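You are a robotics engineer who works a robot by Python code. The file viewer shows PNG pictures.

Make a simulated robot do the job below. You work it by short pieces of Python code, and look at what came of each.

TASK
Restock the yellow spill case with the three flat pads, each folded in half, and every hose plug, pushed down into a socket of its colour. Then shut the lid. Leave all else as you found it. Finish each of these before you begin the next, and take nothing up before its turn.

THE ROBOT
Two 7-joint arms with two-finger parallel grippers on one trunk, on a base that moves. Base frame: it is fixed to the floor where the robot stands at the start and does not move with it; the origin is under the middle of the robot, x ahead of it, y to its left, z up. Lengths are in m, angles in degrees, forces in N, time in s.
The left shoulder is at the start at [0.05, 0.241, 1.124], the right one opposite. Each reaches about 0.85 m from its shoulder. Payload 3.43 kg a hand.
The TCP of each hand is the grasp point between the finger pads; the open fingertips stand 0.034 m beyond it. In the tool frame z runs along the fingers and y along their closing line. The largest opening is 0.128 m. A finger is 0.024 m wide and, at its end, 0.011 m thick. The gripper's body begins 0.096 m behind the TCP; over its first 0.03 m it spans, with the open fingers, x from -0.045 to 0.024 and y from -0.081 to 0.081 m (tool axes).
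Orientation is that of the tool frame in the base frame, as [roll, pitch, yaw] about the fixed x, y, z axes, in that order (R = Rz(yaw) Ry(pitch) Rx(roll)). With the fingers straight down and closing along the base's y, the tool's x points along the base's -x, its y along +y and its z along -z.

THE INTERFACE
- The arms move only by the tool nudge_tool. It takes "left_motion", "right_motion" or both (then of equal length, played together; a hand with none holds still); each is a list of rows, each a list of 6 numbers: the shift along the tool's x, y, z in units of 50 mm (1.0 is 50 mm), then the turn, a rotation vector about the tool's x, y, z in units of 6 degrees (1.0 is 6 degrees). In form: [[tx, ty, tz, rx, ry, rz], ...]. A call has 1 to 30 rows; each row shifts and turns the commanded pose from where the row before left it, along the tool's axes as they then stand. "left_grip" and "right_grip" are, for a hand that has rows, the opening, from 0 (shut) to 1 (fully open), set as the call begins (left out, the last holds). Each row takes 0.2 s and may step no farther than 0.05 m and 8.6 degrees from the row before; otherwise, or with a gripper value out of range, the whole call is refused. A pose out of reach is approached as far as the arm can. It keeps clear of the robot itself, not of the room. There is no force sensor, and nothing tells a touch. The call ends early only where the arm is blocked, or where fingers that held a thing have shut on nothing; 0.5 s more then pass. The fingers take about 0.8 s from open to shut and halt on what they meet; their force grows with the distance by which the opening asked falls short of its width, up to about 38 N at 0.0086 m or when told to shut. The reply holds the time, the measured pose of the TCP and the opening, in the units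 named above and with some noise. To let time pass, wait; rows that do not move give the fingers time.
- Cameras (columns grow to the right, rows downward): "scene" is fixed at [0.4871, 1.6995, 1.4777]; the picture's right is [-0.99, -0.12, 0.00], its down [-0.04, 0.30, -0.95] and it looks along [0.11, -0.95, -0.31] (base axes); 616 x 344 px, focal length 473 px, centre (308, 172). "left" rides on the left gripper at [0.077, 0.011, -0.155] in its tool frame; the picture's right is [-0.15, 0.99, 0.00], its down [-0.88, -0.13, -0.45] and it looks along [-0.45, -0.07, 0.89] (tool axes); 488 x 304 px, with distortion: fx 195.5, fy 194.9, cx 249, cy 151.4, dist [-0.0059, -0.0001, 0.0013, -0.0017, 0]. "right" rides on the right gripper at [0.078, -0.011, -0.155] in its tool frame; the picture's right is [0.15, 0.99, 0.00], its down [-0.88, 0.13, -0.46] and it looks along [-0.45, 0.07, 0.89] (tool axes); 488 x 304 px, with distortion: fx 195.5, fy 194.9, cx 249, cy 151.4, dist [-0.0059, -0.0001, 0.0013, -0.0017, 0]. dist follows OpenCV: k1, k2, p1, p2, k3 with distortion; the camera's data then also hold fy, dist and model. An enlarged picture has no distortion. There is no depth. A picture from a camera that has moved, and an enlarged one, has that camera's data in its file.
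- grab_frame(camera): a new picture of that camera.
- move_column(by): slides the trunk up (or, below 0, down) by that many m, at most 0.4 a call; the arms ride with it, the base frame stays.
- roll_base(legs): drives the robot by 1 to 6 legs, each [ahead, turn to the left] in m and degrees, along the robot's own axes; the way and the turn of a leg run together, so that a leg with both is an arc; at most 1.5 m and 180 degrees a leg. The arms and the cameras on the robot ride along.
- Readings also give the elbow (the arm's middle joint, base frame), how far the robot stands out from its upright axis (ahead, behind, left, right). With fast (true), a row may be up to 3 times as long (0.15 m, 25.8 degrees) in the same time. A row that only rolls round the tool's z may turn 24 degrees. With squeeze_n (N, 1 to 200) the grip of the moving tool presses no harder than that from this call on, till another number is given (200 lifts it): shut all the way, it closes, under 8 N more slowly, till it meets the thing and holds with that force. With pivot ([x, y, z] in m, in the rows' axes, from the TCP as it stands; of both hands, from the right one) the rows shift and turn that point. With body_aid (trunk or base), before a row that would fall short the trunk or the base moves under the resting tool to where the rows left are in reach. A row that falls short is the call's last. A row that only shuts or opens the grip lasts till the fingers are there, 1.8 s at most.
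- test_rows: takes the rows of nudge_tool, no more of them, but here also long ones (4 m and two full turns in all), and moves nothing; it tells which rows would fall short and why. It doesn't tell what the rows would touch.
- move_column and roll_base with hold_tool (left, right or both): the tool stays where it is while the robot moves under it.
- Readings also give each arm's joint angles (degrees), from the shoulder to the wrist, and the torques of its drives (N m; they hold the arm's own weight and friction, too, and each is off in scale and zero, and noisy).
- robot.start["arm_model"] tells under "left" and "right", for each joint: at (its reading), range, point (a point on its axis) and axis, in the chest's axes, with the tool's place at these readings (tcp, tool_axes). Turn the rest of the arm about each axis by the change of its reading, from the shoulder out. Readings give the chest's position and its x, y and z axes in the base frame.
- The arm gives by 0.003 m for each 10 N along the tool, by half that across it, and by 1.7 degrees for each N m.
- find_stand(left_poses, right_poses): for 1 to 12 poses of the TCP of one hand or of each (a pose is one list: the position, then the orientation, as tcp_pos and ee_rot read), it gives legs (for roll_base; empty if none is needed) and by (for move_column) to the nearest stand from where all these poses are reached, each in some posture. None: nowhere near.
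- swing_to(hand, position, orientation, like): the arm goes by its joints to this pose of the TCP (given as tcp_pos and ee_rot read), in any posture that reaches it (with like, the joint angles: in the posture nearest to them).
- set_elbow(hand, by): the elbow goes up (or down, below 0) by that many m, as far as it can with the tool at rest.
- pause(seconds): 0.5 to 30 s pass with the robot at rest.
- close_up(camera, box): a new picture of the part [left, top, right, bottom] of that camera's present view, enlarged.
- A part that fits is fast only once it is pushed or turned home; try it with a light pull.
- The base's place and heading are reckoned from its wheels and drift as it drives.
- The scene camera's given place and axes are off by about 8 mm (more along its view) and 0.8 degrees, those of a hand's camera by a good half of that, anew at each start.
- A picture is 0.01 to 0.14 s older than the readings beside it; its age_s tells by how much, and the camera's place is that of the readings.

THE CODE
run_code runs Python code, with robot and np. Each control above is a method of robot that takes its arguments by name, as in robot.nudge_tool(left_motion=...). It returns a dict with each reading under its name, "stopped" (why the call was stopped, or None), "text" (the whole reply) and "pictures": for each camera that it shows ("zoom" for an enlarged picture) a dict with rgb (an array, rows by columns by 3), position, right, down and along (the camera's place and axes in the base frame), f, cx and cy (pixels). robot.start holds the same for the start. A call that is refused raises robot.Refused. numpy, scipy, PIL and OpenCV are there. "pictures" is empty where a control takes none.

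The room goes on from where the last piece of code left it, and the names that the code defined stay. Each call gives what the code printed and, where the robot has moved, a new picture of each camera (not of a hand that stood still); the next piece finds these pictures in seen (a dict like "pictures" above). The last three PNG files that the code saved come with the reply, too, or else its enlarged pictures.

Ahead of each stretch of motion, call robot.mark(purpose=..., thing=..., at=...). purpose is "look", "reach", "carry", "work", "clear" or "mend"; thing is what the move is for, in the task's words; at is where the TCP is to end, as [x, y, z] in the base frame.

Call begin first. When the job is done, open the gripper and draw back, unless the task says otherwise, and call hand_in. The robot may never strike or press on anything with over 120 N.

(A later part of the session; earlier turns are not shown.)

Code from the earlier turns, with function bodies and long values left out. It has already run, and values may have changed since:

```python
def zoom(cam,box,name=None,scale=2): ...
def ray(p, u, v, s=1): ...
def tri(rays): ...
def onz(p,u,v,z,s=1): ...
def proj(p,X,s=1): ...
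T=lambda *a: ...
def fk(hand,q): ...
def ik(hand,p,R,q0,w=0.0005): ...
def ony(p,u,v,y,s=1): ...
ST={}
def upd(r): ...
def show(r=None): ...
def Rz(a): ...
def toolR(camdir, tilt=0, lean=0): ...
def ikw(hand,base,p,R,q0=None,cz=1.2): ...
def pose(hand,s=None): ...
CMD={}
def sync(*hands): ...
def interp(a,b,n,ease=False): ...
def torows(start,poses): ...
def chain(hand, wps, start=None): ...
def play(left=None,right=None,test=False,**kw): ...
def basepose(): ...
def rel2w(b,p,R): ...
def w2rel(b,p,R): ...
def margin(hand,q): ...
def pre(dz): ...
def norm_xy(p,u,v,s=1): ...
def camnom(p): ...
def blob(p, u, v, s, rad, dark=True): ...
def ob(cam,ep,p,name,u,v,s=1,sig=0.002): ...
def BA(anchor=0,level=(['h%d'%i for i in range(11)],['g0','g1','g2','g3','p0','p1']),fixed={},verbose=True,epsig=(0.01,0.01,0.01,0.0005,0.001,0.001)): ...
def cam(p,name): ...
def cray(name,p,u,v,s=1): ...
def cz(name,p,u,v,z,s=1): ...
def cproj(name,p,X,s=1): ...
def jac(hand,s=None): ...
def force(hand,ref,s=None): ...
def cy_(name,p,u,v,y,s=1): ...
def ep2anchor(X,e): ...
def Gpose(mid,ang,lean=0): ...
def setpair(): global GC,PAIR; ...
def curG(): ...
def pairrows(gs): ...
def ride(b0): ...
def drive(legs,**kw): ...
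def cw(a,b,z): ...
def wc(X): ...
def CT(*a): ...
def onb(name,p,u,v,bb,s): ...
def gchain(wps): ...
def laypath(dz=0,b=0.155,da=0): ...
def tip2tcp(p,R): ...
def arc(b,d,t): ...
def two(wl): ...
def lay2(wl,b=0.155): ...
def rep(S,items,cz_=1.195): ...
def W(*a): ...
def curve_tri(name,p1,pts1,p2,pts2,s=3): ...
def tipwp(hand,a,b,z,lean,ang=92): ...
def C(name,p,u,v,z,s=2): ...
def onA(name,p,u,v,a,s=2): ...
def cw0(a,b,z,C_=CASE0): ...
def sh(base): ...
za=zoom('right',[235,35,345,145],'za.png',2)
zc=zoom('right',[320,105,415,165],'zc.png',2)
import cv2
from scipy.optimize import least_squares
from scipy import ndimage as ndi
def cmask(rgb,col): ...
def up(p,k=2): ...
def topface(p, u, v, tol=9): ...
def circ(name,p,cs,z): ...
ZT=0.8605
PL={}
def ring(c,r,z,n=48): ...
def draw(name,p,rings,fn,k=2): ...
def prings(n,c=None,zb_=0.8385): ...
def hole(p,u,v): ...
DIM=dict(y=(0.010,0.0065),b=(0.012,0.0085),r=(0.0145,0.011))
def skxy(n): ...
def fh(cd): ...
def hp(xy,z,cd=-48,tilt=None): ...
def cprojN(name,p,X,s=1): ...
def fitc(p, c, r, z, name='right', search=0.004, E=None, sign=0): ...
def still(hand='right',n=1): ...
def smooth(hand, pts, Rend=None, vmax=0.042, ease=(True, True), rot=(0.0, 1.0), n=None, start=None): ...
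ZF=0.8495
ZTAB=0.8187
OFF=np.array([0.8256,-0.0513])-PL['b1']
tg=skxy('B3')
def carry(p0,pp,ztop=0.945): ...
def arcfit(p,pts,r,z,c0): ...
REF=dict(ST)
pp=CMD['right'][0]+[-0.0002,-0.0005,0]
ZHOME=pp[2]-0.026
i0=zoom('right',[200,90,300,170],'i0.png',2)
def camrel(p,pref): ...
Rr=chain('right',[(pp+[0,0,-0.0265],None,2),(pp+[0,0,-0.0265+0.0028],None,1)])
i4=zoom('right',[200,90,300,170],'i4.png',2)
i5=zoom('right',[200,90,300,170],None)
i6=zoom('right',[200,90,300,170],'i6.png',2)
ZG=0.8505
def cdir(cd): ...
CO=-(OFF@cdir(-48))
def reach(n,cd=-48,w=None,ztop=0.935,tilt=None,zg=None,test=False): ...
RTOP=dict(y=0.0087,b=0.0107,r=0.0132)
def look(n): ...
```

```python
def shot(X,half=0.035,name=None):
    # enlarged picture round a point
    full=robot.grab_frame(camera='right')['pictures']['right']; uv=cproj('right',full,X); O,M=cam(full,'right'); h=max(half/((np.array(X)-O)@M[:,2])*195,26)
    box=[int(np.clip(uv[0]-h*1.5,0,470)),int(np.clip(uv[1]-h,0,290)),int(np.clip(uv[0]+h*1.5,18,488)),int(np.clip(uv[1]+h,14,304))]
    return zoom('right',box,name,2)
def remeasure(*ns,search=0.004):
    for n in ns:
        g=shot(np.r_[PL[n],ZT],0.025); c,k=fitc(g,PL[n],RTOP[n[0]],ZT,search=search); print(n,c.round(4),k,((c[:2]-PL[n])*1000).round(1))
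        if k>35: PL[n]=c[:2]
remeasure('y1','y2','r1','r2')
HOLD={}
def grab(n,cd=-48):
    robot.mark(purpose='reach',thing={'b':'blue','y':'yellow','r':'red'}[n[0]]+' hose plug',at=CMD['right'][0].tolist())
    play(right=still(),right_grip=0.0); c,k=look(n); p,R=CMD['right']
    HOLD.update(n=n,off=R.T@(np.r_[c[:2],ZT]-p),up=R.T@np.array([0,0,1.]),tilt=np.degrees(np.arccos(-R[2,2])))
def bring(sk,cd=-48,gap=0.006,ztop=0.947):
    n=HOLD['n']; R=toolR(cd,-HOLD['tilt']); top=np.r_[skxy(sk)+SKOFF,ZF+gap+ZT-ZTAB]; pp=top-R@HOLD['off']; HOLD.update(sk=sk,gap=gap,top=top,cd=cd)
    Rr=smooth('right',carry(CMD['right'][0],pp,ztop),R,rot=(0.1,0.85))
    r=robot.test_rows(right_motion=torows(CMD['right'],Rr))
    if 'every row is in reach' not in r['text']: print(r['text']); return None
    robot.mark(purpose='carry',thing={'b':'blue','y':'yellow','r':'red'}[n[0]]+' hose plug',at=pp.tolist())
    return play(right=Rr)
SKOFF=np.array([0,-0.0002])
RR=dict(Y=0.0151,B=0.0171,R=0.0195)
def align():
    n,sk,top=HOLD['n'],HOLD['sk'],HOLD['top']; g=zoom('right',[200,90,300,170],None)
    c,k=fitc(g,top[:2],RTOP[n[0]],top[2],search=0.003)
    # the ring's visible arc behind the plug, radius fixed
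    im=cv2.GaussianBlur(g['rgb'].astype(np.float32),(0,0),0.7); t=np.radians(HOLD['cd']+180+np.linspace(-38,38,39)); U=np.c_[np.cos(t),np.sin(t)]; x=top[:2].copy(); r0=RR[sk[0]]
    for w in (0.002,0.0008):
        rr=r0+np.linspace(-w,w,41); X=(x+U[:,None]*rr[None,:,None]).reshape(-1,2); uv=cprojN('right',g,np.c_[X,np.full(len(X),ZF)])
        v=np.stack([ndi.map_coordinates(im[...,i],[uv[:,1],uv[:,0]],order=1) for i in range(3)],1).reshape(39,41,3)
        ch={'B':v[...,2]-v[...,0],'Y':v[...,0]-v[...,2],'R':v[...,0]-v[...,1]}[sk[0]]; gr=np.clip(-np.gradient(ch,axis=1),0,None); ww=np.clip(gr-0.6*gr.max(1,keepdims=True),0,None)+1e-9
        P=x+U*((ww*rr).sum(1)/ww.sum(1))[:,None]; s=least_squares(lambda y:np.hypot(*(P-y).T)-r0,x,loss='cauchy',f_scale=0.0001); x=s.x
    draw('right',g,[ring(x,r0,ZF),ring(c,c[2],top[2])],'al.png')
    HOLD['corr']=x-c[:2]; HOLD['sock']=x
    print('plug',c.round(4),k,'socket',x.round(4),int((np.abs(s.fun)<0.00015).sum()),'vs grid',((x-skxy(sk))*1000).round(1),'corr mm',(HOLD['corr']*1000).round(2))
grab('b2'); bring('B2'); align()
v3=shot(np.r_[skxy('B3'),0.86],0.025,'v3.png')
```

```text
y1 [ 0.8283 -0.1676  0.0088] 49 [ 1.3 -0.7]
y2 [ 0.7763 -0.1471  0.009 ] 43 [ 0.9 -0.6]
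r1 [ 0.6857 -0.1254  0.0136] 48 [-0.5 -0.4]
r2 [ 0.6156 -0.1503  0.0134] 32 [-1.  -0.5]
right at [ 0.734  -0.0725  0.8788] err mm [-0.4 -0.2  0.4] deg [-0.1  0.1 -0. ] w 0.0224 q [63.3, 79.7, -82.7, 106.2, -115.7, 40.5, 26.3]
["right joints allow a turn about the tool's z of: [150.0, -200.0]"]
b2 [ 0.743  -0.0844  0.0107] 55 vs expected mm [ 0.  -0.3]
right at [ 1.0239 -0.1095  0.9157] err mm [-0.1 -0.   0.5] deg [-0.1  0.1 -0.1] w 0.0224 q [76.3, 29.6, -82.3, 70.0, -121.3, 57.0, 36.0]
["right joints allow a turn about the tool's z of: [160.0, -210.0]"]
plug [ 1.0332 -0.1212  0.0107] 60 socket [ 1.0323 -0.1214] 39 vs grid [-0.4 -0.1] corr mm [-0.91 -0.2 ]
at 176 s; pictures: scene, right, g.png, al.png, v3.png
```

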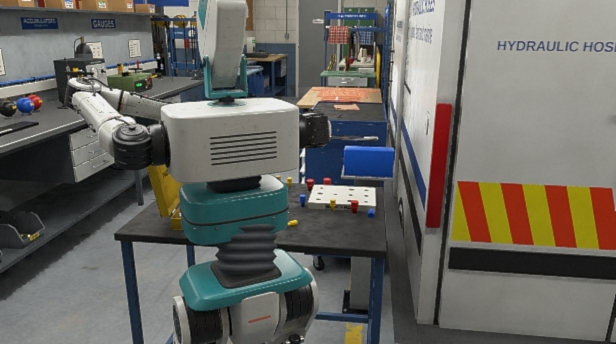

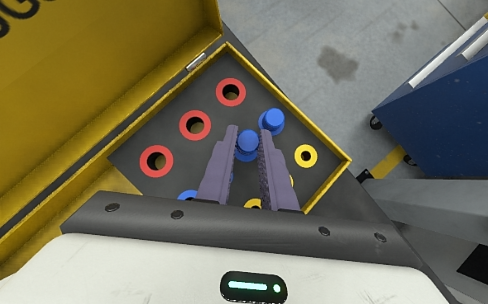

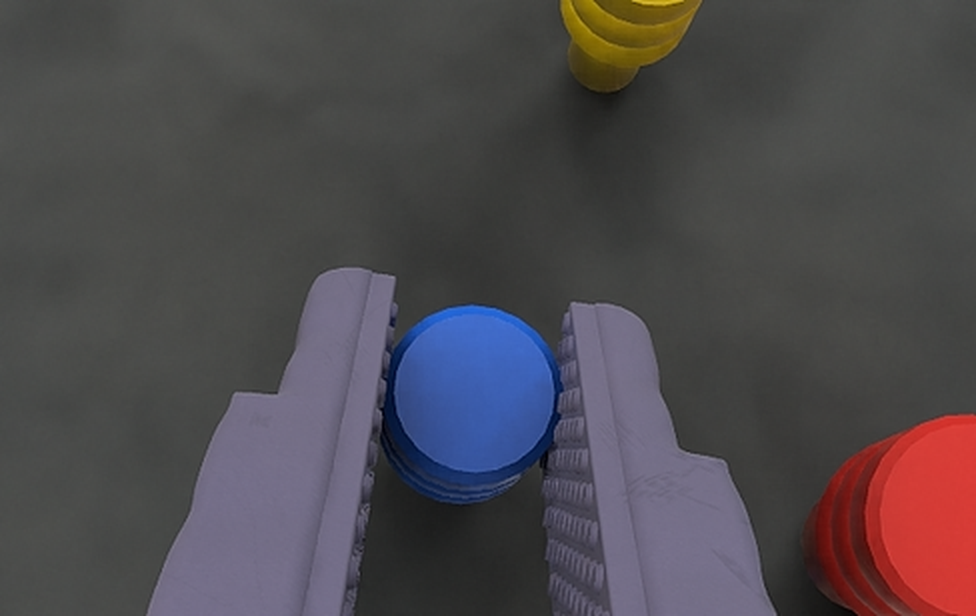

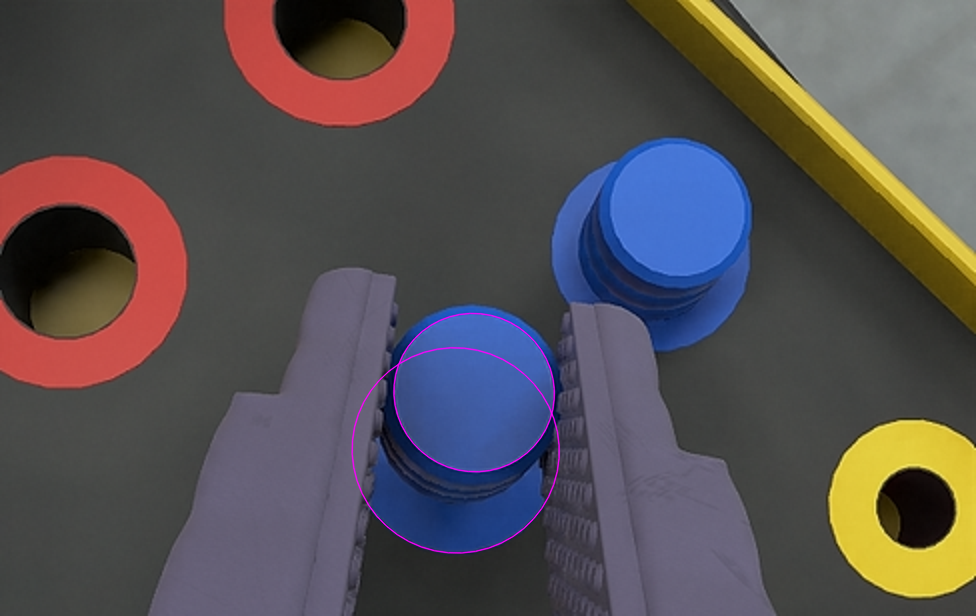

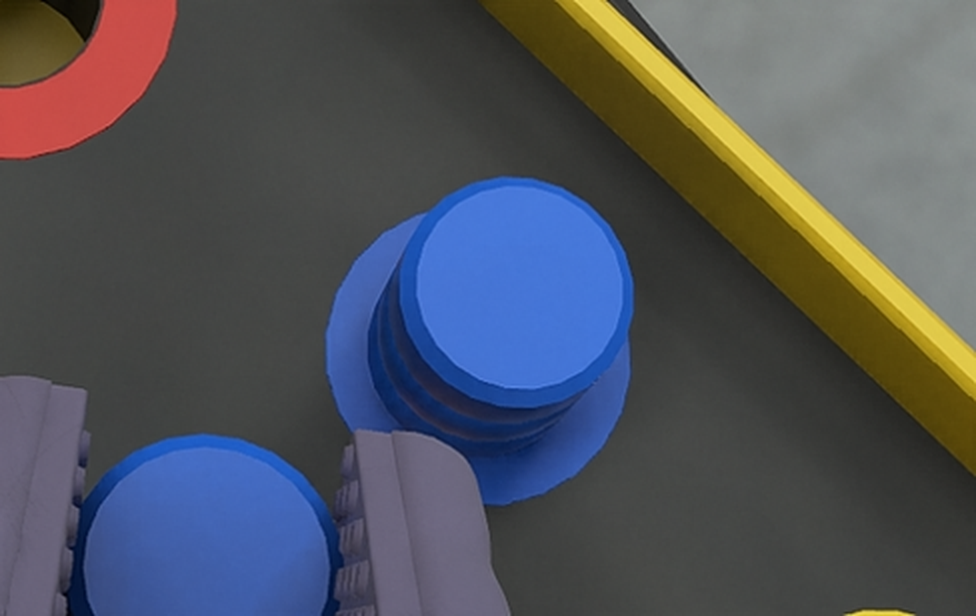

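```python
o,k=fitc(v3,skxy('B3'),0.0171,ZF); print('ring',o.round(4),k)
for z in (0.869,0.871,0.873):
    a=fitc(v3,skxy('B3'),0.0107,z)[0]; o6=fitc(i6,skxy('B3'),0.0171,ZF)[0]; b=fitc(i6,skxy('B3'),0.0107,z)[0]; print(z,((a-o)[:2]*1000).round(2),((b-o6)[:2]*1000).round(2))
draw('right',v3,[ring(o,0.012,ZF+0.0005),ring(o,0.0171,ZF)],'o1.png')
def push(over=0.008):
    global REF
    REF=dict(ST); p=CMD['right'][0]+np.r_[HOLD['corr'],0]; g=HOLD['gap']; f3=np.r_[fh(HOLD['cd']),0]; dz=g+0.0205; HOLD['seat']=p-[0,0,dz]
    Rr=chain('right',[(p+[0,0,-(g-0.003)],None,1),(p+[0,0,-(g+0.003)],None,1),(p+[0,0,-dz+0.002],None,2),(p+[0,0,-dz-over]+f3*over*0.1,None,2)])
    robot.mark(purpose='work',thing={'b':'blue','y':'yellow','r':'red'}[HOLD['n'][0]]+' hose plug',at=HOLD['seat'].tolist())
    play(right=Rr); h=pose('right')[0][2]-HOLD['seat'][2]; print('force',force('right',REF).round(1),'above expected seat mm %.1f'%(h*1000)); return h
push()
```

```text
ring [ 1.0366 -0.1687  0.017 ] 41
0.869 [ 0.82 -1.3 ] [ 0.79 -0.43]
0.871 [ 0.62 -0.53] [ 0.61 -0.07]
0.873 [ 0.46 -0.24] [0.43 0.3 ]
right at [ 1.0239 -0.1102  0.8874] err mm [0.2 0.1 6.7] deg [-0.5 -0.1 -0.1] w 0.0224 q [73.6, 28.6, -83.0, 67.7, -123.3, 53.7, 36.3]
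["right joints allow a turn about the tool's z of: [160.0, -220.0]"]
force [-3.4  1.9  9. ] above expected seat mm -1.3
at 178 s; pictures: scene, right, o1.png
```

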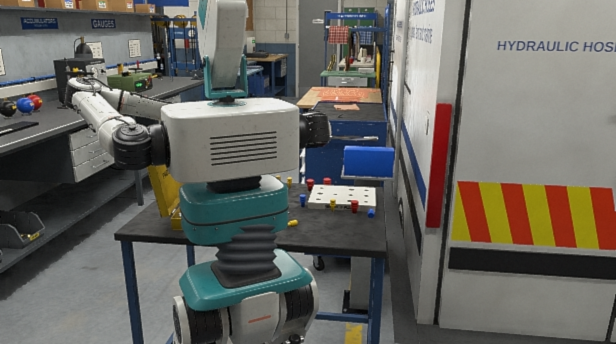

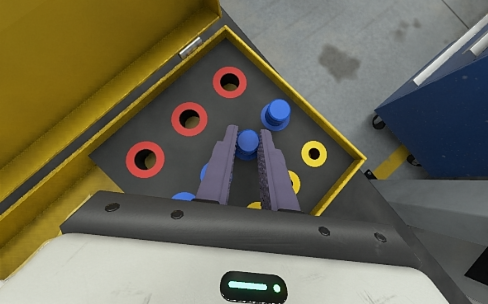

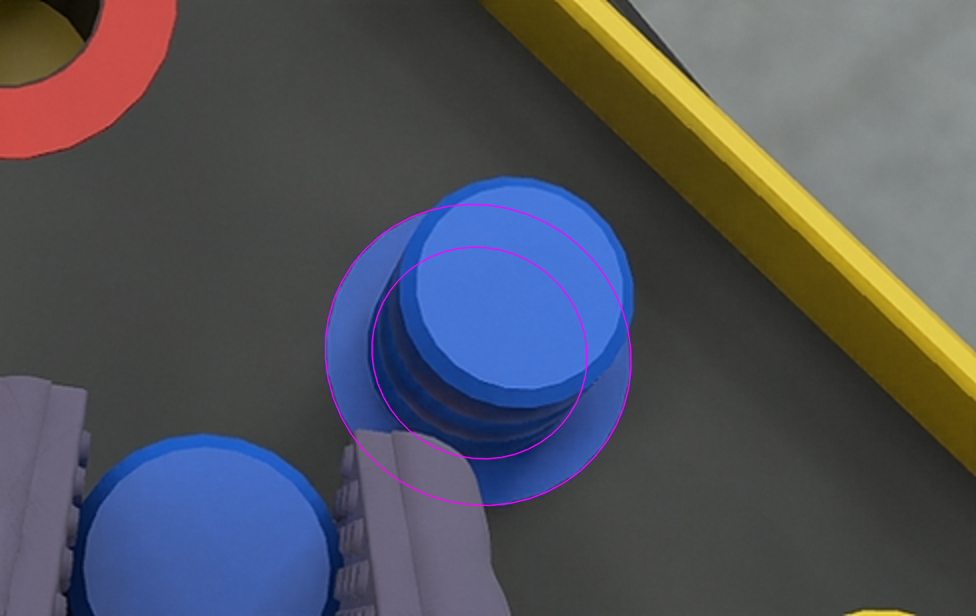

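```python
j0=zoom('right',[200,90,300,170],None)
def pull(lift=0.003):
    z0=pose('right')[0][2]; HOLD['z0']=z0; p=np.r_[HOLD['seat'][:2],z0]
    play(right=chain('right',[(p,None,1),(p+[0,0,lift],None,1)])); h=pose('right')[0][2]-z0; print('force',force('right',REF).round(1),'rose mm %.1f'%(h*1000)); return h
pull()
j1=zoom('right',[200,90,300,170],'j1.png',2)
for im in (j0,j1): print(fitc(camrel(im,j0),skxy('B3'),0.0107,0.872)[0].round(5), fitc(camrel(im,j0),skxy('B2'),0.0107,0.870)[0].round(5))
```

```text
right at [ 1.0233 -0.1101  0.8902] err mm [ 0.2 -0.4 -0.2] deg [-0.1  0.1 -0. ] w 0.0224 q [74.0, 28.9, -82.8, 68.2, -122.8, 54.5, 36.1]
["right joints allow a turn about the tool's z of: [160.0, -220.0]"]
force [-2.   0.7  0.3] rose mm 2.8
[ 1.0373 -0.1693  0.0109] [ 1.0331 -0.1219  0.0107]
[ 1.0378 -0.1687  0.0109] [ 1.0331 -0.1219  0.0107]
at 179 s; pictures: scene, j1.png
```

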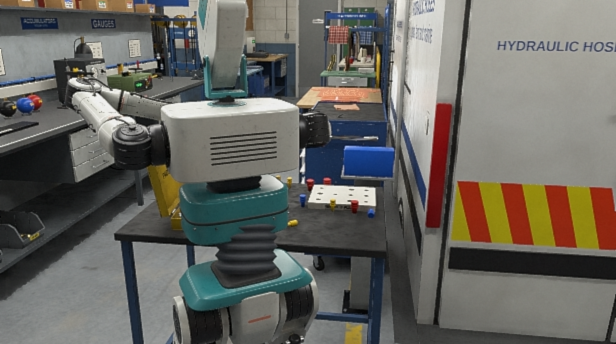

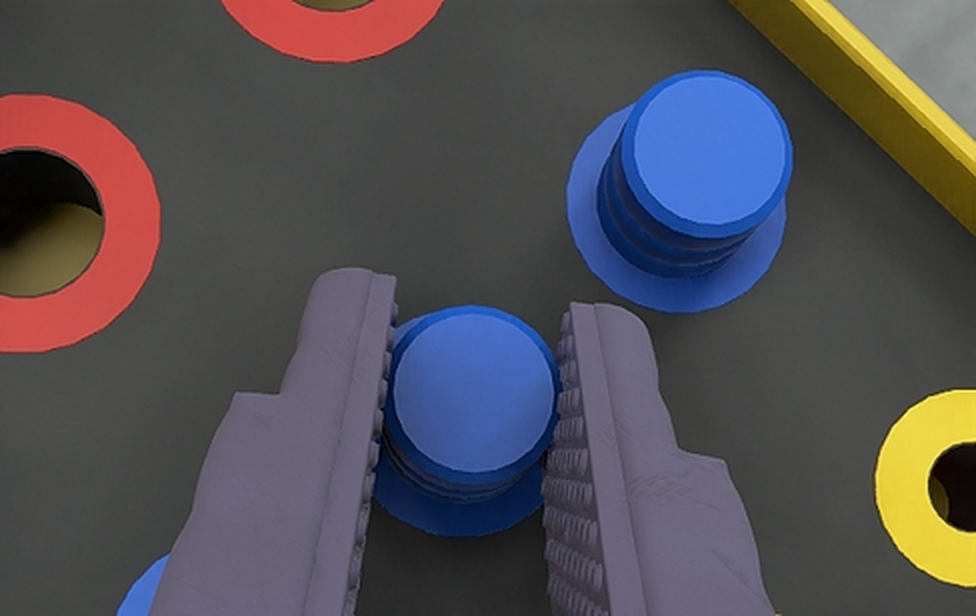

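```python
seat=np.r_[HOLD['seat'][:2],0.8875]; f3=np.r_[fh(-48),0]
robot.mark(purpose='work',thing='blue hose plug',at=seat.tolist())
Rr=chain('right',[(seat+[0,0,0.018],None,1),(seat+[0,0,0.030],None,2),(seat+[0,0,0.030],None,1),(seat+[0,0,0.020],None,2),(seat+[0,0,0.002],None,2),(seat+[0,0,-0.020]+f3*0.002,None,4)])
play(right=Rr); print(force('right',REF).round(1))
k0=zoom('right',[130,60,330,190],None)
Rr=chain('right',[(seat+[0,0,-0.001],None,3),(seat+[0,0,0.0015],None,2)])
play(right=Rr); print(force('right',REF).round(1))
k1=zoom('right',[130,60,330,190],'k1.png')
for im in (k0,k1): print([fitc(camrel(im,k0),skxy(n),0.0113,ZF)[0].round(5) for n in ('R0','R1','R2')], fitc(camrel(im,k0),skxy('B2'),0.0107,0.870)[0].round(5))
print(cam(k0,'right')[0])
```

```text
right at [ 1.0239 -0.1104  0.8871] err mm [-0.6  0.7 19.6] deg [-0.9 -0.5 -0. ] w 0.0224 q [72.9, 28.5, -82.4, 67.3, -123.9, 53.0, 36.0]
["right joints allow a turn about the tool's z of: [160.0, -220.0]"]
[-8.5  6.  26. ]
right at [ 1.0231 -0.1101  0.8884] err mm [-0.  -0.4 -0.6] deg [-0.2  0.1 -0.1] w 0.0224 q [73.4, 28.9, -82.3, 68.4, -123.6, 54.5, 36.3]
["right joints allow a turn about the tool's z of: [160.0, -220.0]"]
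[ 1.5 -2.8 -1.8]
[array([ 1.0902, -0.0287,  0.0113]), array([ 1.096 , -0.0918,  0.0113]), array([ 1.1019, -0.155 ,  0.0112])] [ 1.0334 -0.1222  0.0107]
[array([ 1.0909, -0.0294,  0.0112]), array([ 1.097 , -0.0922,  0.0113]), array([ 1.1034, -0.1556,  0.0112])] [ 1.0334 -0.1222  0.0107]
[ 1.013  -0.0839  1.0643]
at 183 s; pictures: scene, k1.png
```

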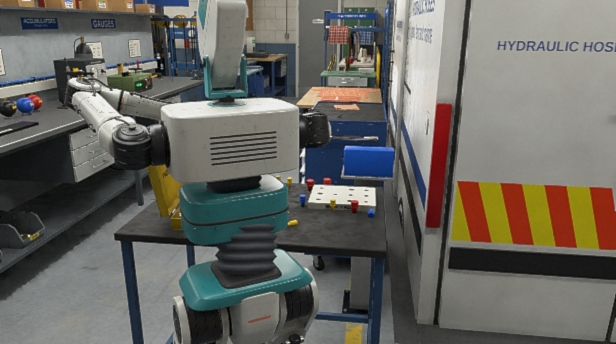

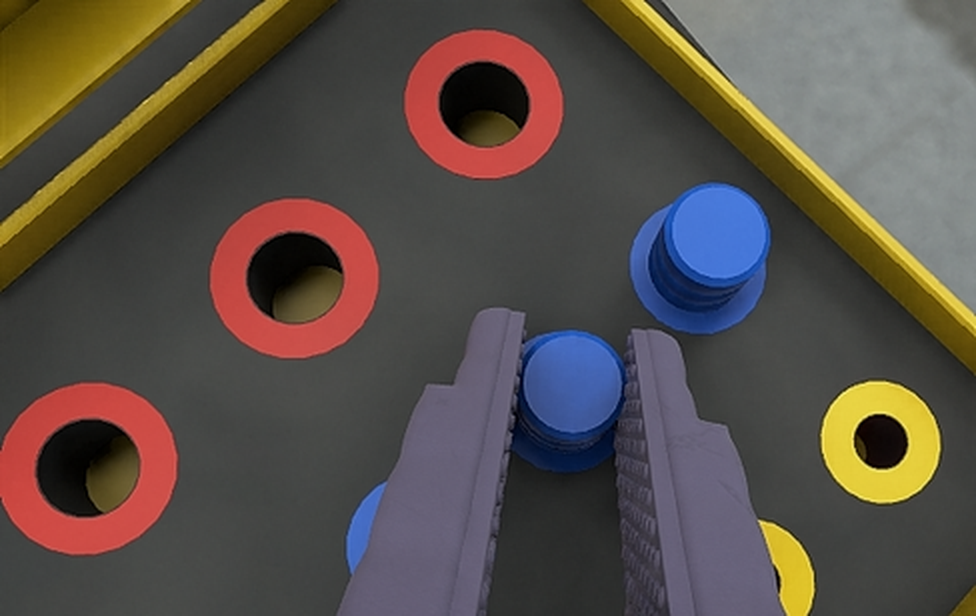

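```python
play(right=chain('right',[(seat+[0,0,0.0032],None,2)])); print(force('right',REF).round(1))
k2=zoom('right',[130,60,330,190],None)
for im in (k1,k2): print([fitc(camrel(im,k1),skxy(n),0.0113,ZF)[0].round(5) for n in ('R0','R1','R2')],fitc(camrel(im,k1),skxy('Y3'),0.0151,ZF)[0].round(5), fitc(camrel(im,k1),skxy('B2'),0.0107,0.870)[0].round(5))
```

```text
right at [ 1.0231 -0.1101  0.8898] err mm [-0.  -0.4 -0.9] deg [-0.2  0.1 -0.1] w 0.0224 q [73.5, 29.0, -82.2, 68.5, -123.5, 54.6, 36.3]
["right joints allow a turn about the tool's z of: [160.0, -220.0]"]
[ 2.3 -3.9 -2.6]
[array([ 1.0902, -0.0285,  0.0113]), array([ 1.096 , -0.0917,  0.0113]), array([ 1.1019, -0.155 ,  0.0112])] [ 0.9749 -0.1746  0.015 ] [ 1.0325 -0.122   0.0107]
[array([ 1.0897, -0.0289,  0.0112]), array([ 1.0954, -0.0916,  0.0112]), array([ 1.1013, -0.1544,  0.0112])] [ 0.9753 -0.174   0.0149] [ 1.0325 -0.122   0.0108]
at 183 s; pictures: scene, 314_zoom.png
```

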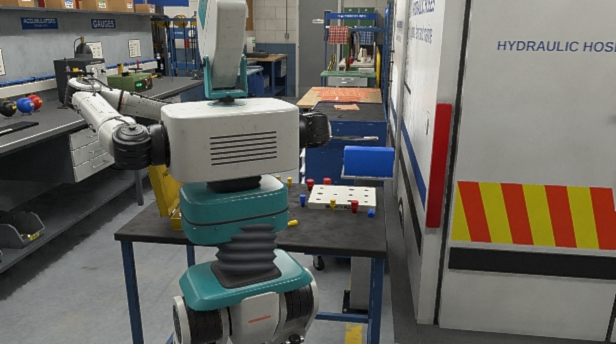

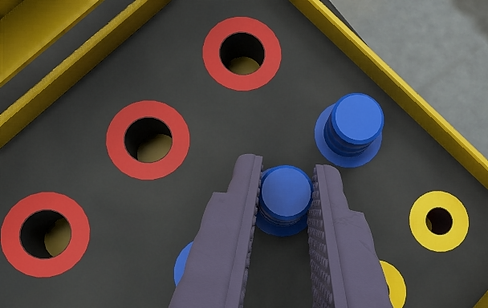

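```python
play(right=chain('right',[(seat+[0,0,-0.003],None,1),(seat+[0,0,-0.0008],None,1)]))
def name(n): return {'b':'blue','y':'yellow','r':'red'}[n[0]]+' hose plug'
def release():
    n=HOLD['n']; robot.mark(purpose='clear',thing=name(n),at=CMD['right'][0].tolist()); play(right=still(),right_grip=(2*DIM[n[0]][0]+0.013)/0.128)
release()
m0=zoom('right',[200,90,300,170],None)
ZSEAT=ZF+0.0205
for n in ('B2','B3'):
    o=fitc(m0,skxy(n),0.0171,ZF)[0]; a=fitc(m0,skxy(n),0.0107,ZSEAT)[0]; print(n,o.round(4),((a-o)[:2]*1000).round(2),a[2].round(5))
PL['y1']=np.array([0.8274,-0.167]); PL['y2']=np.array([0.7757,-0.1466])
reach('y1'); c,k=look('y1')
if k>35 and np.abs(c[:2]-PL['y1']).max()<0.002:
    grab('y1'); bring('Y3'); align()
```

```text
right at [ 1.0232 -0.11    0.8874] err mm [ 0.1 -0.3  0.7] deg [-0.4 -0.  -0.1] w 0.0224 q [73.2, 28.9, -82.3, 68.4, -123.8, 54.2, 36.4]
["right joints allow a turn about the tool's z of: [160.0, -220.0]"]
right at [ 1.0234 -0.1096  0.8871] err mm [0.3 0.1 0.4] deg [ 0.1  0.1 -0.1] w 0.0374 q [73.3, 28.7, -82.1, 67.9, -123.0, 54.4, 35.8]
["right joints allow a turn about the tool's z of: [160.0, -220.0]"]
B2 [ 1.0326 -0.1214  0.017 ] [-0.1  -0.17] 0.01066
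B3 [ 1.0369 -0.1687  0.017 ] [ 0.82 -1.46] 0.01099
right at [ 0.8185 -0.1551  0.8787] err mm [-0.3  0.1  0.3] deg [ 0.1  0.1 -0. ] w 0.0334 q [67.7, 58.5, -79.5, 81.5, -110.0, 45.9, 17.2]
["right joints allow a turn about the tool's z of: [160.0, -190.0]"]
y1 [ 0.8272 -0.1656  0.0086] 52 vs expected mm [-0.2  1.4]
right at [ 0.8185 -0.1552  0.8787] err mm [-0.3  0.   0.3] deg [ 0.1  0.1 -0. ] w 0.0184 q [67.7, 58.5, -79.6, 81.5, -110.1, 45.9, 17.2]
["right joints allow a turn about the tool's z of: [160.0, -190.0]"]
y1 [ 0.8267 -0.1656  0.0087] 55 vs expected mm [-0.7  1.4]
right at [ 0.9676 -0.1644  0.9161] err mm [ 0.4 -0.3  0.9] deg [-0.1  0.1 -0. ] w 0.0184 q [75.8, 34.7, -80.2, 63.7, -114.0, 53.4, 22.6]
["right joints allow a turn about the tool's z of: [160.0, -200.0]"]
plug [ 0.976  -0.1751  0.0087] 55 socket [ 0.9753 -0.1742] 37 vs grid [0.2 0.1] corr mm [-0.69  0.93]
at 189 s; pictures: scene, right, g.png, al.png
```

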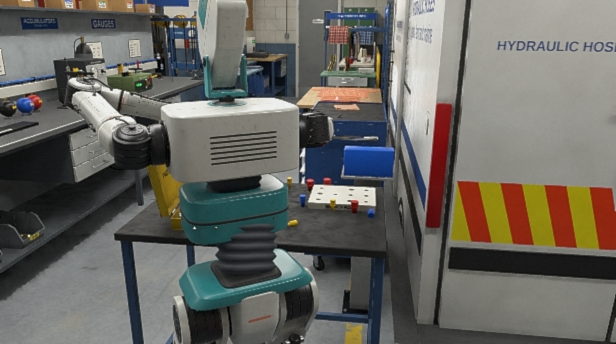

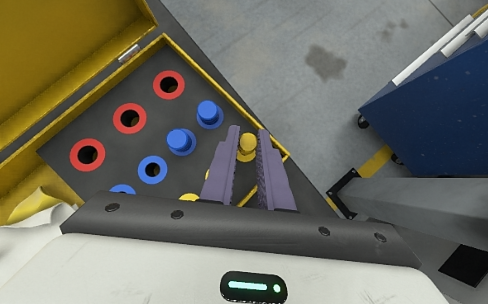

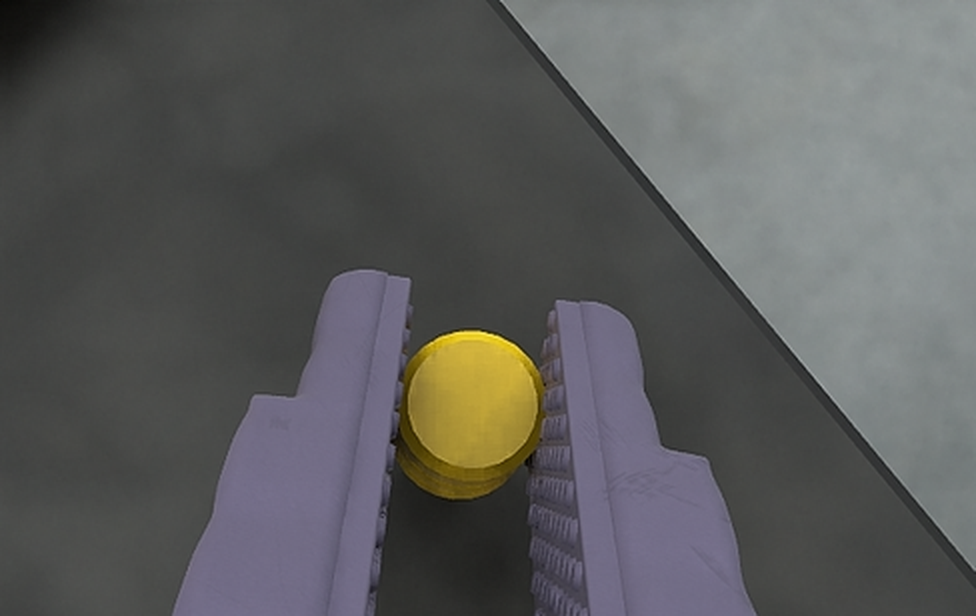

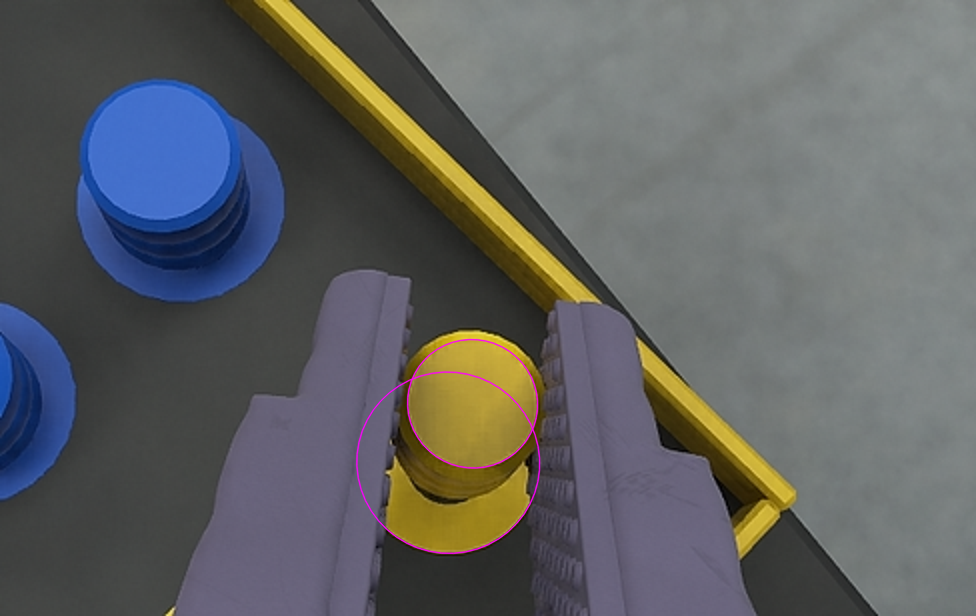

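```python
v=zoom('right',[155,90,235,165],'v.png',2)
rings=[]
for n in ('B2','B3'):
    o=fitc(v,skxy(n),0.0171,ZF)[0]
    for z in (0.868,0.870,0.872,0.874,0.876):
        a,k=fitc(v,skxy(n),0.0107,z,sign=1); print(n,z,((a-o)[:2]*1000).round(2),a[2].round(5),k)
    rings+=[ring(o,0.012,ZF),ring(o,0.0107,0.870)]
draw('right',v,rings,'o1.png')
```

```text
B2 0.868 [1.35 0.9 ] 0.01075 72
B2 0.87 [0.68 0.73] 0.01066 72
B2 0.872 [0.03 0.55] 0.01057 71
B2 0.874 [-0.64  0.37] 0.01048 72
B2 0.876 [-1.3  0.2] 0.01038 71
B3 0.868 [ 2.29 -0.28] 0.01077 66
B3 0.87 [ 1.59 -0.03] 0.01069 60
B3 0.872 [0.88 0.22] 0.01059 61
B3 0.874 [0.31 0.31] 0.01067 43
B3 0.876 [-0.56  0.73] 0.0104 58
at 189 s; pictures: v.png, o1.png
```

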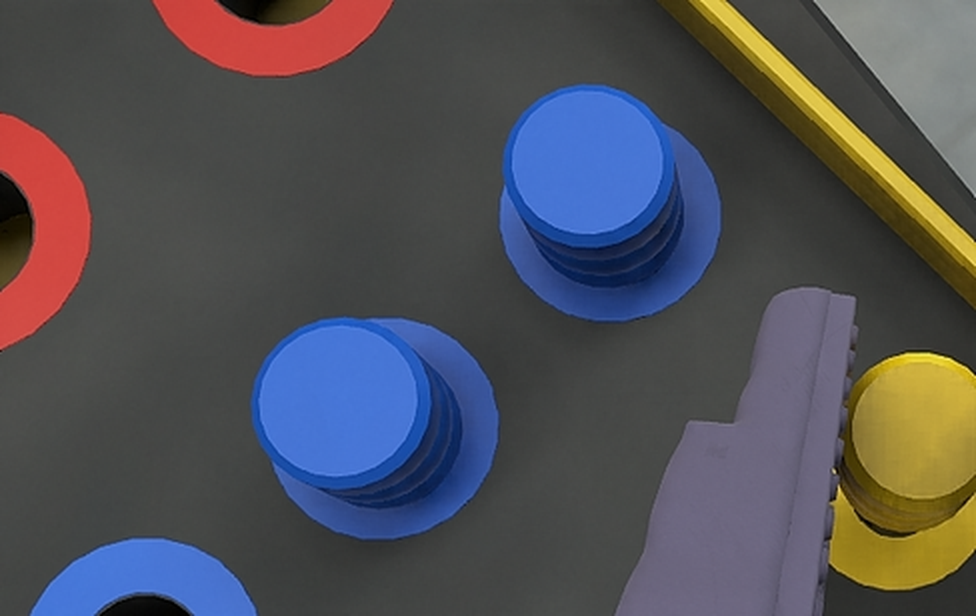

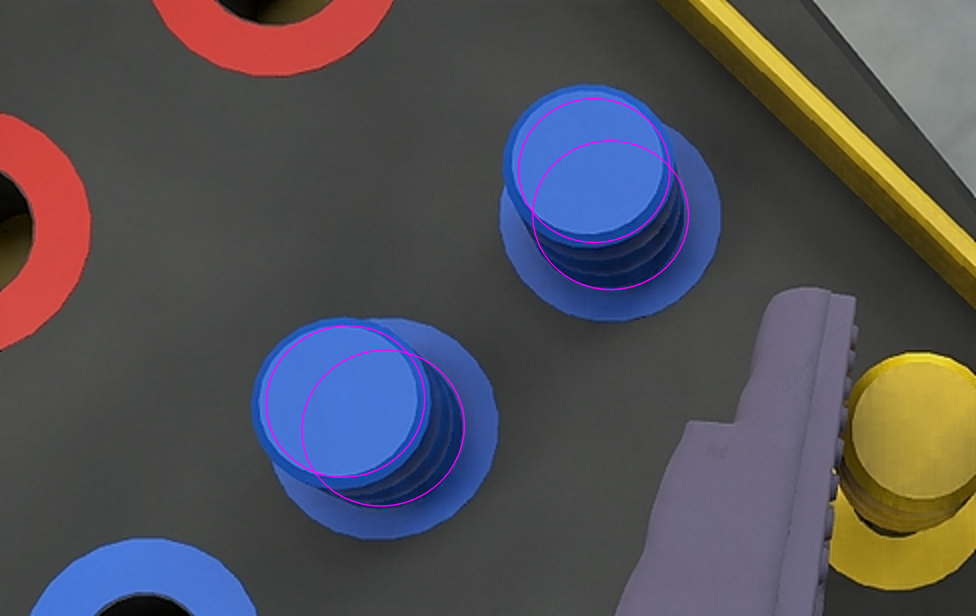

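```python
ZT=0.8635; HOLD['top'][2]+=0.003; RTOP=dict(y=0.0086,b=0.0106,r=0.0131)
for n,p in (('y2',za),('r1',zc),('r2',zc)):
    c,k=fitc(p,PL[n],RTOP[n[0]],ZT,sign=1); print(n,c.round(4),k); PL[n]=c[:2]
align()
def push(over=0.007):
    global REF
    REF=dict(ST); p=CMD['right'][0]+np.r_[HOLD['corr'],0]; g=HOLD['gap']; f3=np.r_[fh(HOLD['cd']),0]; dz=g+0.0215; HOLD['seat']=p-[0,0,dz]
    Rr=chain('right',[(p+[0,0,-(g-0.003)],None,1),(p+[0,0,-(g+0.003)],None,1),(p+[0,0,-dz+0.002],None,2),(p+[0,0,-dz-over]+f3*over*0.05,None,1),(p+[0,0,-dz-over]+f3*over*0.05,None,1),(p+[0,0,-dz-0.001],None,1)])
    robot.mark(purpose='work',thing=name(HOLD['n']),at=HOLD['seat'].tolist())
    play(right=Rr); h=pose('right')[0][2]-HOLD['seat'][2]; print('force',force('right',REF).round(1),'above expected seat mm %.1f'%(h*1000)); return h
h=push()
g=zoom('right',[200,90,300,170],'g.png',2)
```

```text
y2 [ 0.776  -0.1453  0.0089] 32
r1 [ 0.6873 -0.1238  0.0133] 39
r2 [ 0.6184 -0.1483  0.0131] 37
plug [ 0.9757 -0.1746  0.0086] 55 socket [ 0.9753 -0.1742] 37 vs grid [0.2 0.1] corr mm [-0.43  0.4 ]
right at [ 0.9674 -0.1641  0.8875] err mm [ 0.6 -0.4  0.8] deg [-0.2  0.1  0.1] w 0.0184 q [73.2, 33.8, -80.6, 61.7, -115.2, 50.3, 22.4]
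["right joints allow a turn about the tool's z of: [160.0, -200.0]"]
force [-1.5  1.4  1.3] above expected seat mm -0.2
at 191 s; pictures: scene, right, al.png, g.png
```

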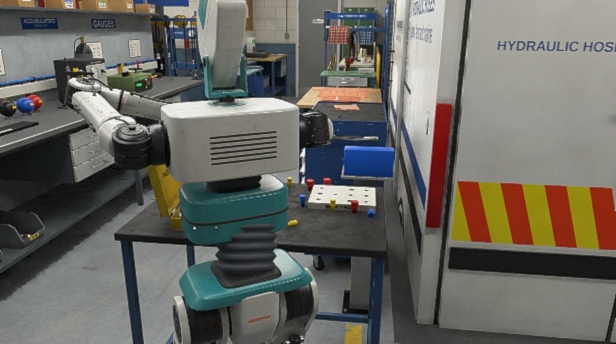

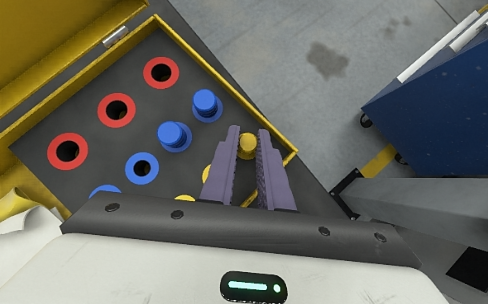

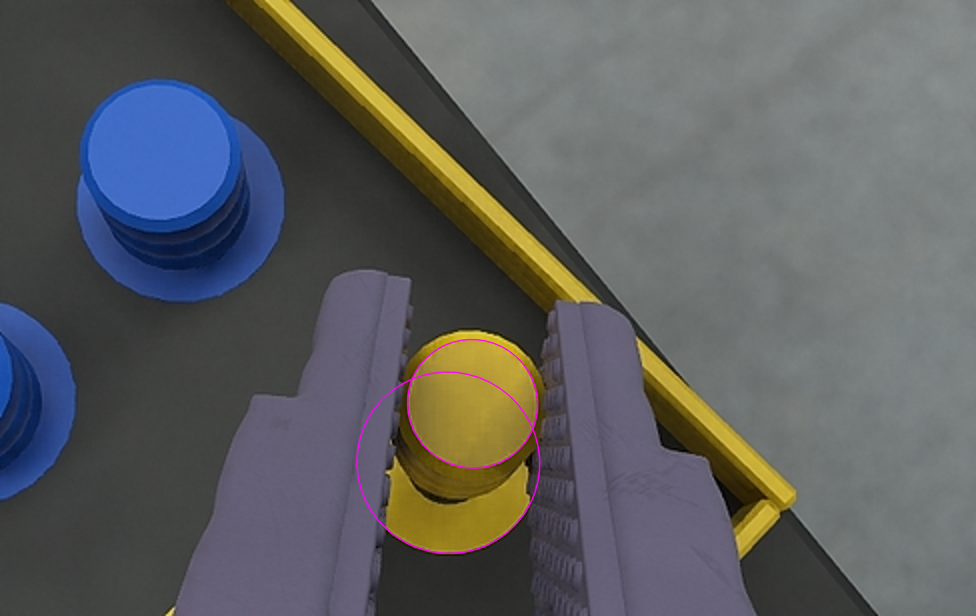

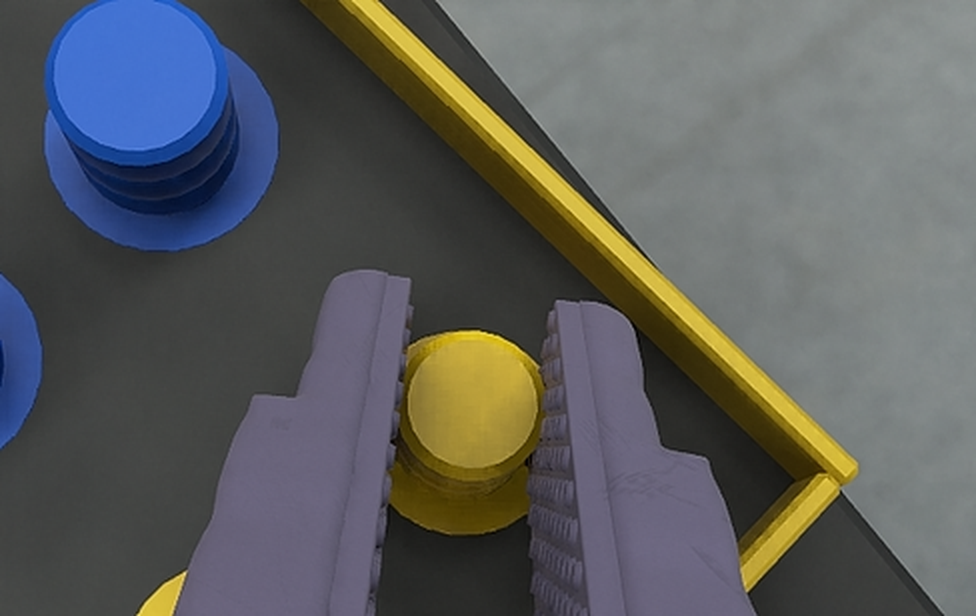

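```python
def cycle(n,sk,cd=-48,cds=-48,**kw):
    release()
    if reach(n,cd,**kw) is None: return
    c,k=look(n)
    if k<30 or np.abs(c[:2]-PL[n]).max()>0.0025: print('check grasp'); return
    grab(n,cd)
    if abs(ST['right_width']-(2*DIM[n[0]][0]-0.0016))>0.002: print('check width'); return
    if bring(sk,cds) is None: return
    align()
    if np.abs(HOLD['corr']).max()>0.002: print('check align'); return
    h=push(); zoom('right',[170,80,330,190],'g.png',2); return h
cycle('y2','Y2')
```

```text
right at [ 0.9673 -0.164   0.8873] err mm [ 0.5 -0.3  0.6] deg [-0.1  0.1 -0. ] w 0.0334 q [73.2, 33.8, -80.6, 61.7, -115.1, 50.3, 22.4]
["right joints allow a turn about the tool's z of: [160.0, -200.0]"]
right at [ 0.7675 -0.1339  0.8787] err mm [ 0.  -0.4  0.3] deg [-0.1  0.1 -0. ] w 0.0334 q [66.0, 68.4, -80.7, 90.0, -108.8, 43.0, 16.8]
["right joints allow a turn about the tool's z of: [160.0, -190.0]"]
y2 [ 0.7758 -0.145   0.0085] 50 vs expected mm [-0.3  0.3]
right at [ 0.7676 -0.1338  0.8787] err mm [ 0.1 -0.3  0.3] deg [-0.1  0.1 -0. ] w 0.0185 q [66.0, 68.4, -80.7, 90.0, -108.8, 43.0, 16.8]
["right joints allow a turn about the tool's z of: [160.0, -190.0]"]
y2 [ 0.7763 -0.1446  0.0086] 54 vs expected mm [0.3 0.7]
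right at [ 0.9628 -0.1165  0.9156] err mm [ 0.9 -0.4  0.4] deg [-0.1  0.1 -0. ] w 0.0184 q [74.5, 40.2, -81.0, 79.2, -120.3, 56.5, 34.2]
["right joints allow a turn about the tool's z of: [170.0, -210.0]"]
plug [ 0.9716 -0.1271  0.0085] 56 socket [ 0.9712 -0.1268] 37 vs grid [0.4 0.2] corr mm [-0.37  0.3 ]
right at [ 0.9618 -0.1163  0.8875] err mm [ 0.3 -0.5  0.8] deg [-0.2 -0.1  0. ] w 0.0184 q [71.7, 39.7, -81.5, 77.8, -122.4, 53.4, 34.8]
["right joints allow a turn about the tool's z of: [170.0, -220.0]"]
force [-1.6  1.6  3.6] above expected seat mm -0.2
at 199 s; pictures: scene, right, al.png, g.png
```

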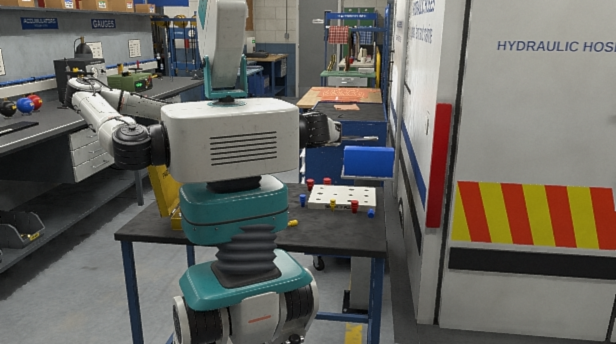

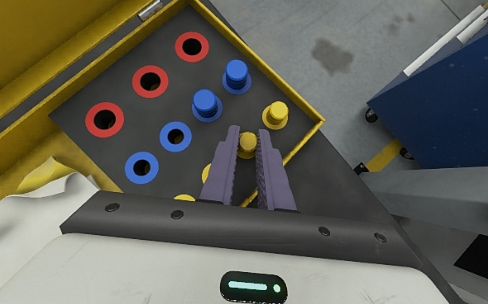

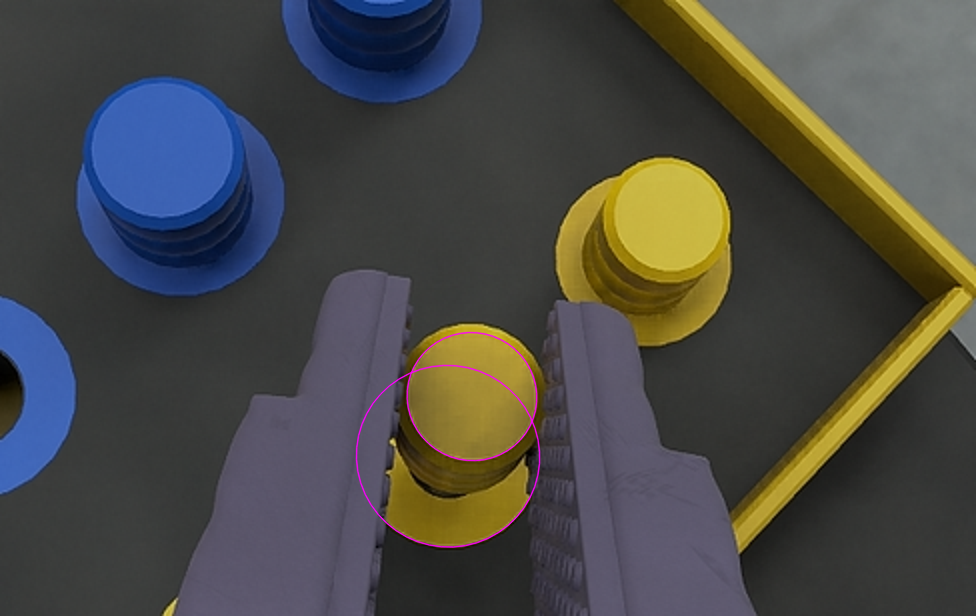

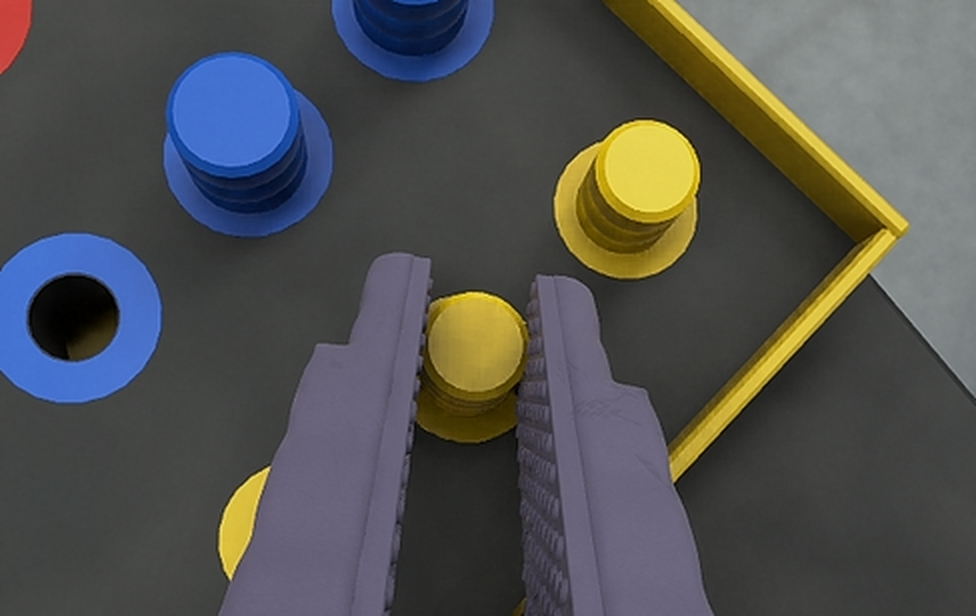

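```python
bring.__defaults__=(-48,0.006,0.952)
cycle('r1','R2')
```

```text
right at [ 0.9614 -0.1163  0.8871] err mm [-0.1 -0.5  0.4] deg [-0.1 -0.  -0.1] w 0.0334 q [71.7, 39.7, -81.5, 77.7, -122.4, 53.4, 34.8]
["right joints allow a turn about the tool's z of: [170.0, -220.0]"]
right at [ 0.6787 -0.1129  0.8787] err mm [ 0.  -0.9  0.3] deg [-0.2 -0.1  0. ] w 0.0424 q [61.8, 82.4, -80.9, 95.8, -99.5, 36.5, 6.0]
["right joints allow a turn about the tool's z of: [160.0, -170.0]"]
r1 [ 0.6875 -0.1242  0.0131] 53 vs expected mm [ 0.2 -0.4]
right at [ 0.6786 -0.1129  0.8786] err mm [-0.1 -0.9  0.2] deg [-0.2 -0.1  0. ] w 0.0272 q [61.8, 82.4, -80.9, 95.8, -99.5, 36.5, 6.0]
["right joints allow a turn about the tool's z of: [160.0, -170.0]"]
r1 [ 0.6874 -0.1237  0.0131] 49 vs expected mm [0.1 0.1]
right at [ 1.0943 -0.1428  0.9155] err mm [0.9 0.2 0.3] deg [-0.2 -0.1  0. ] w 0.0272 q [78.3, 9.9, -79.5, 37.1, -115.4, 52.4, 20.6]
["right joints allow a turn about the tool's z of: [160.0, -190.0]"]
plug [ 1.103  -0.1536  0.0131] 58 socket [ 1.1021 -0.1546] 38 vs grid [-0.  -0.1] corr mm [-0.9  -0.97]
right at [ 1.0934 -0.1437  0.8872] err mm [0.9 0.3 0.5] deg [-0.2 -0.1  0. ] w 0.0272 q [76.0, 8.3, -79.7, 33.3, -115.5, 49.1, 19.1]
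["right joints allow a turn about the tool's z of: [160.0, -190.0]"]
force [-1.5  0.7  1.6] above expected seat mm -0.5
at 209 s; pictures: scene, right, al.png, g.png
```

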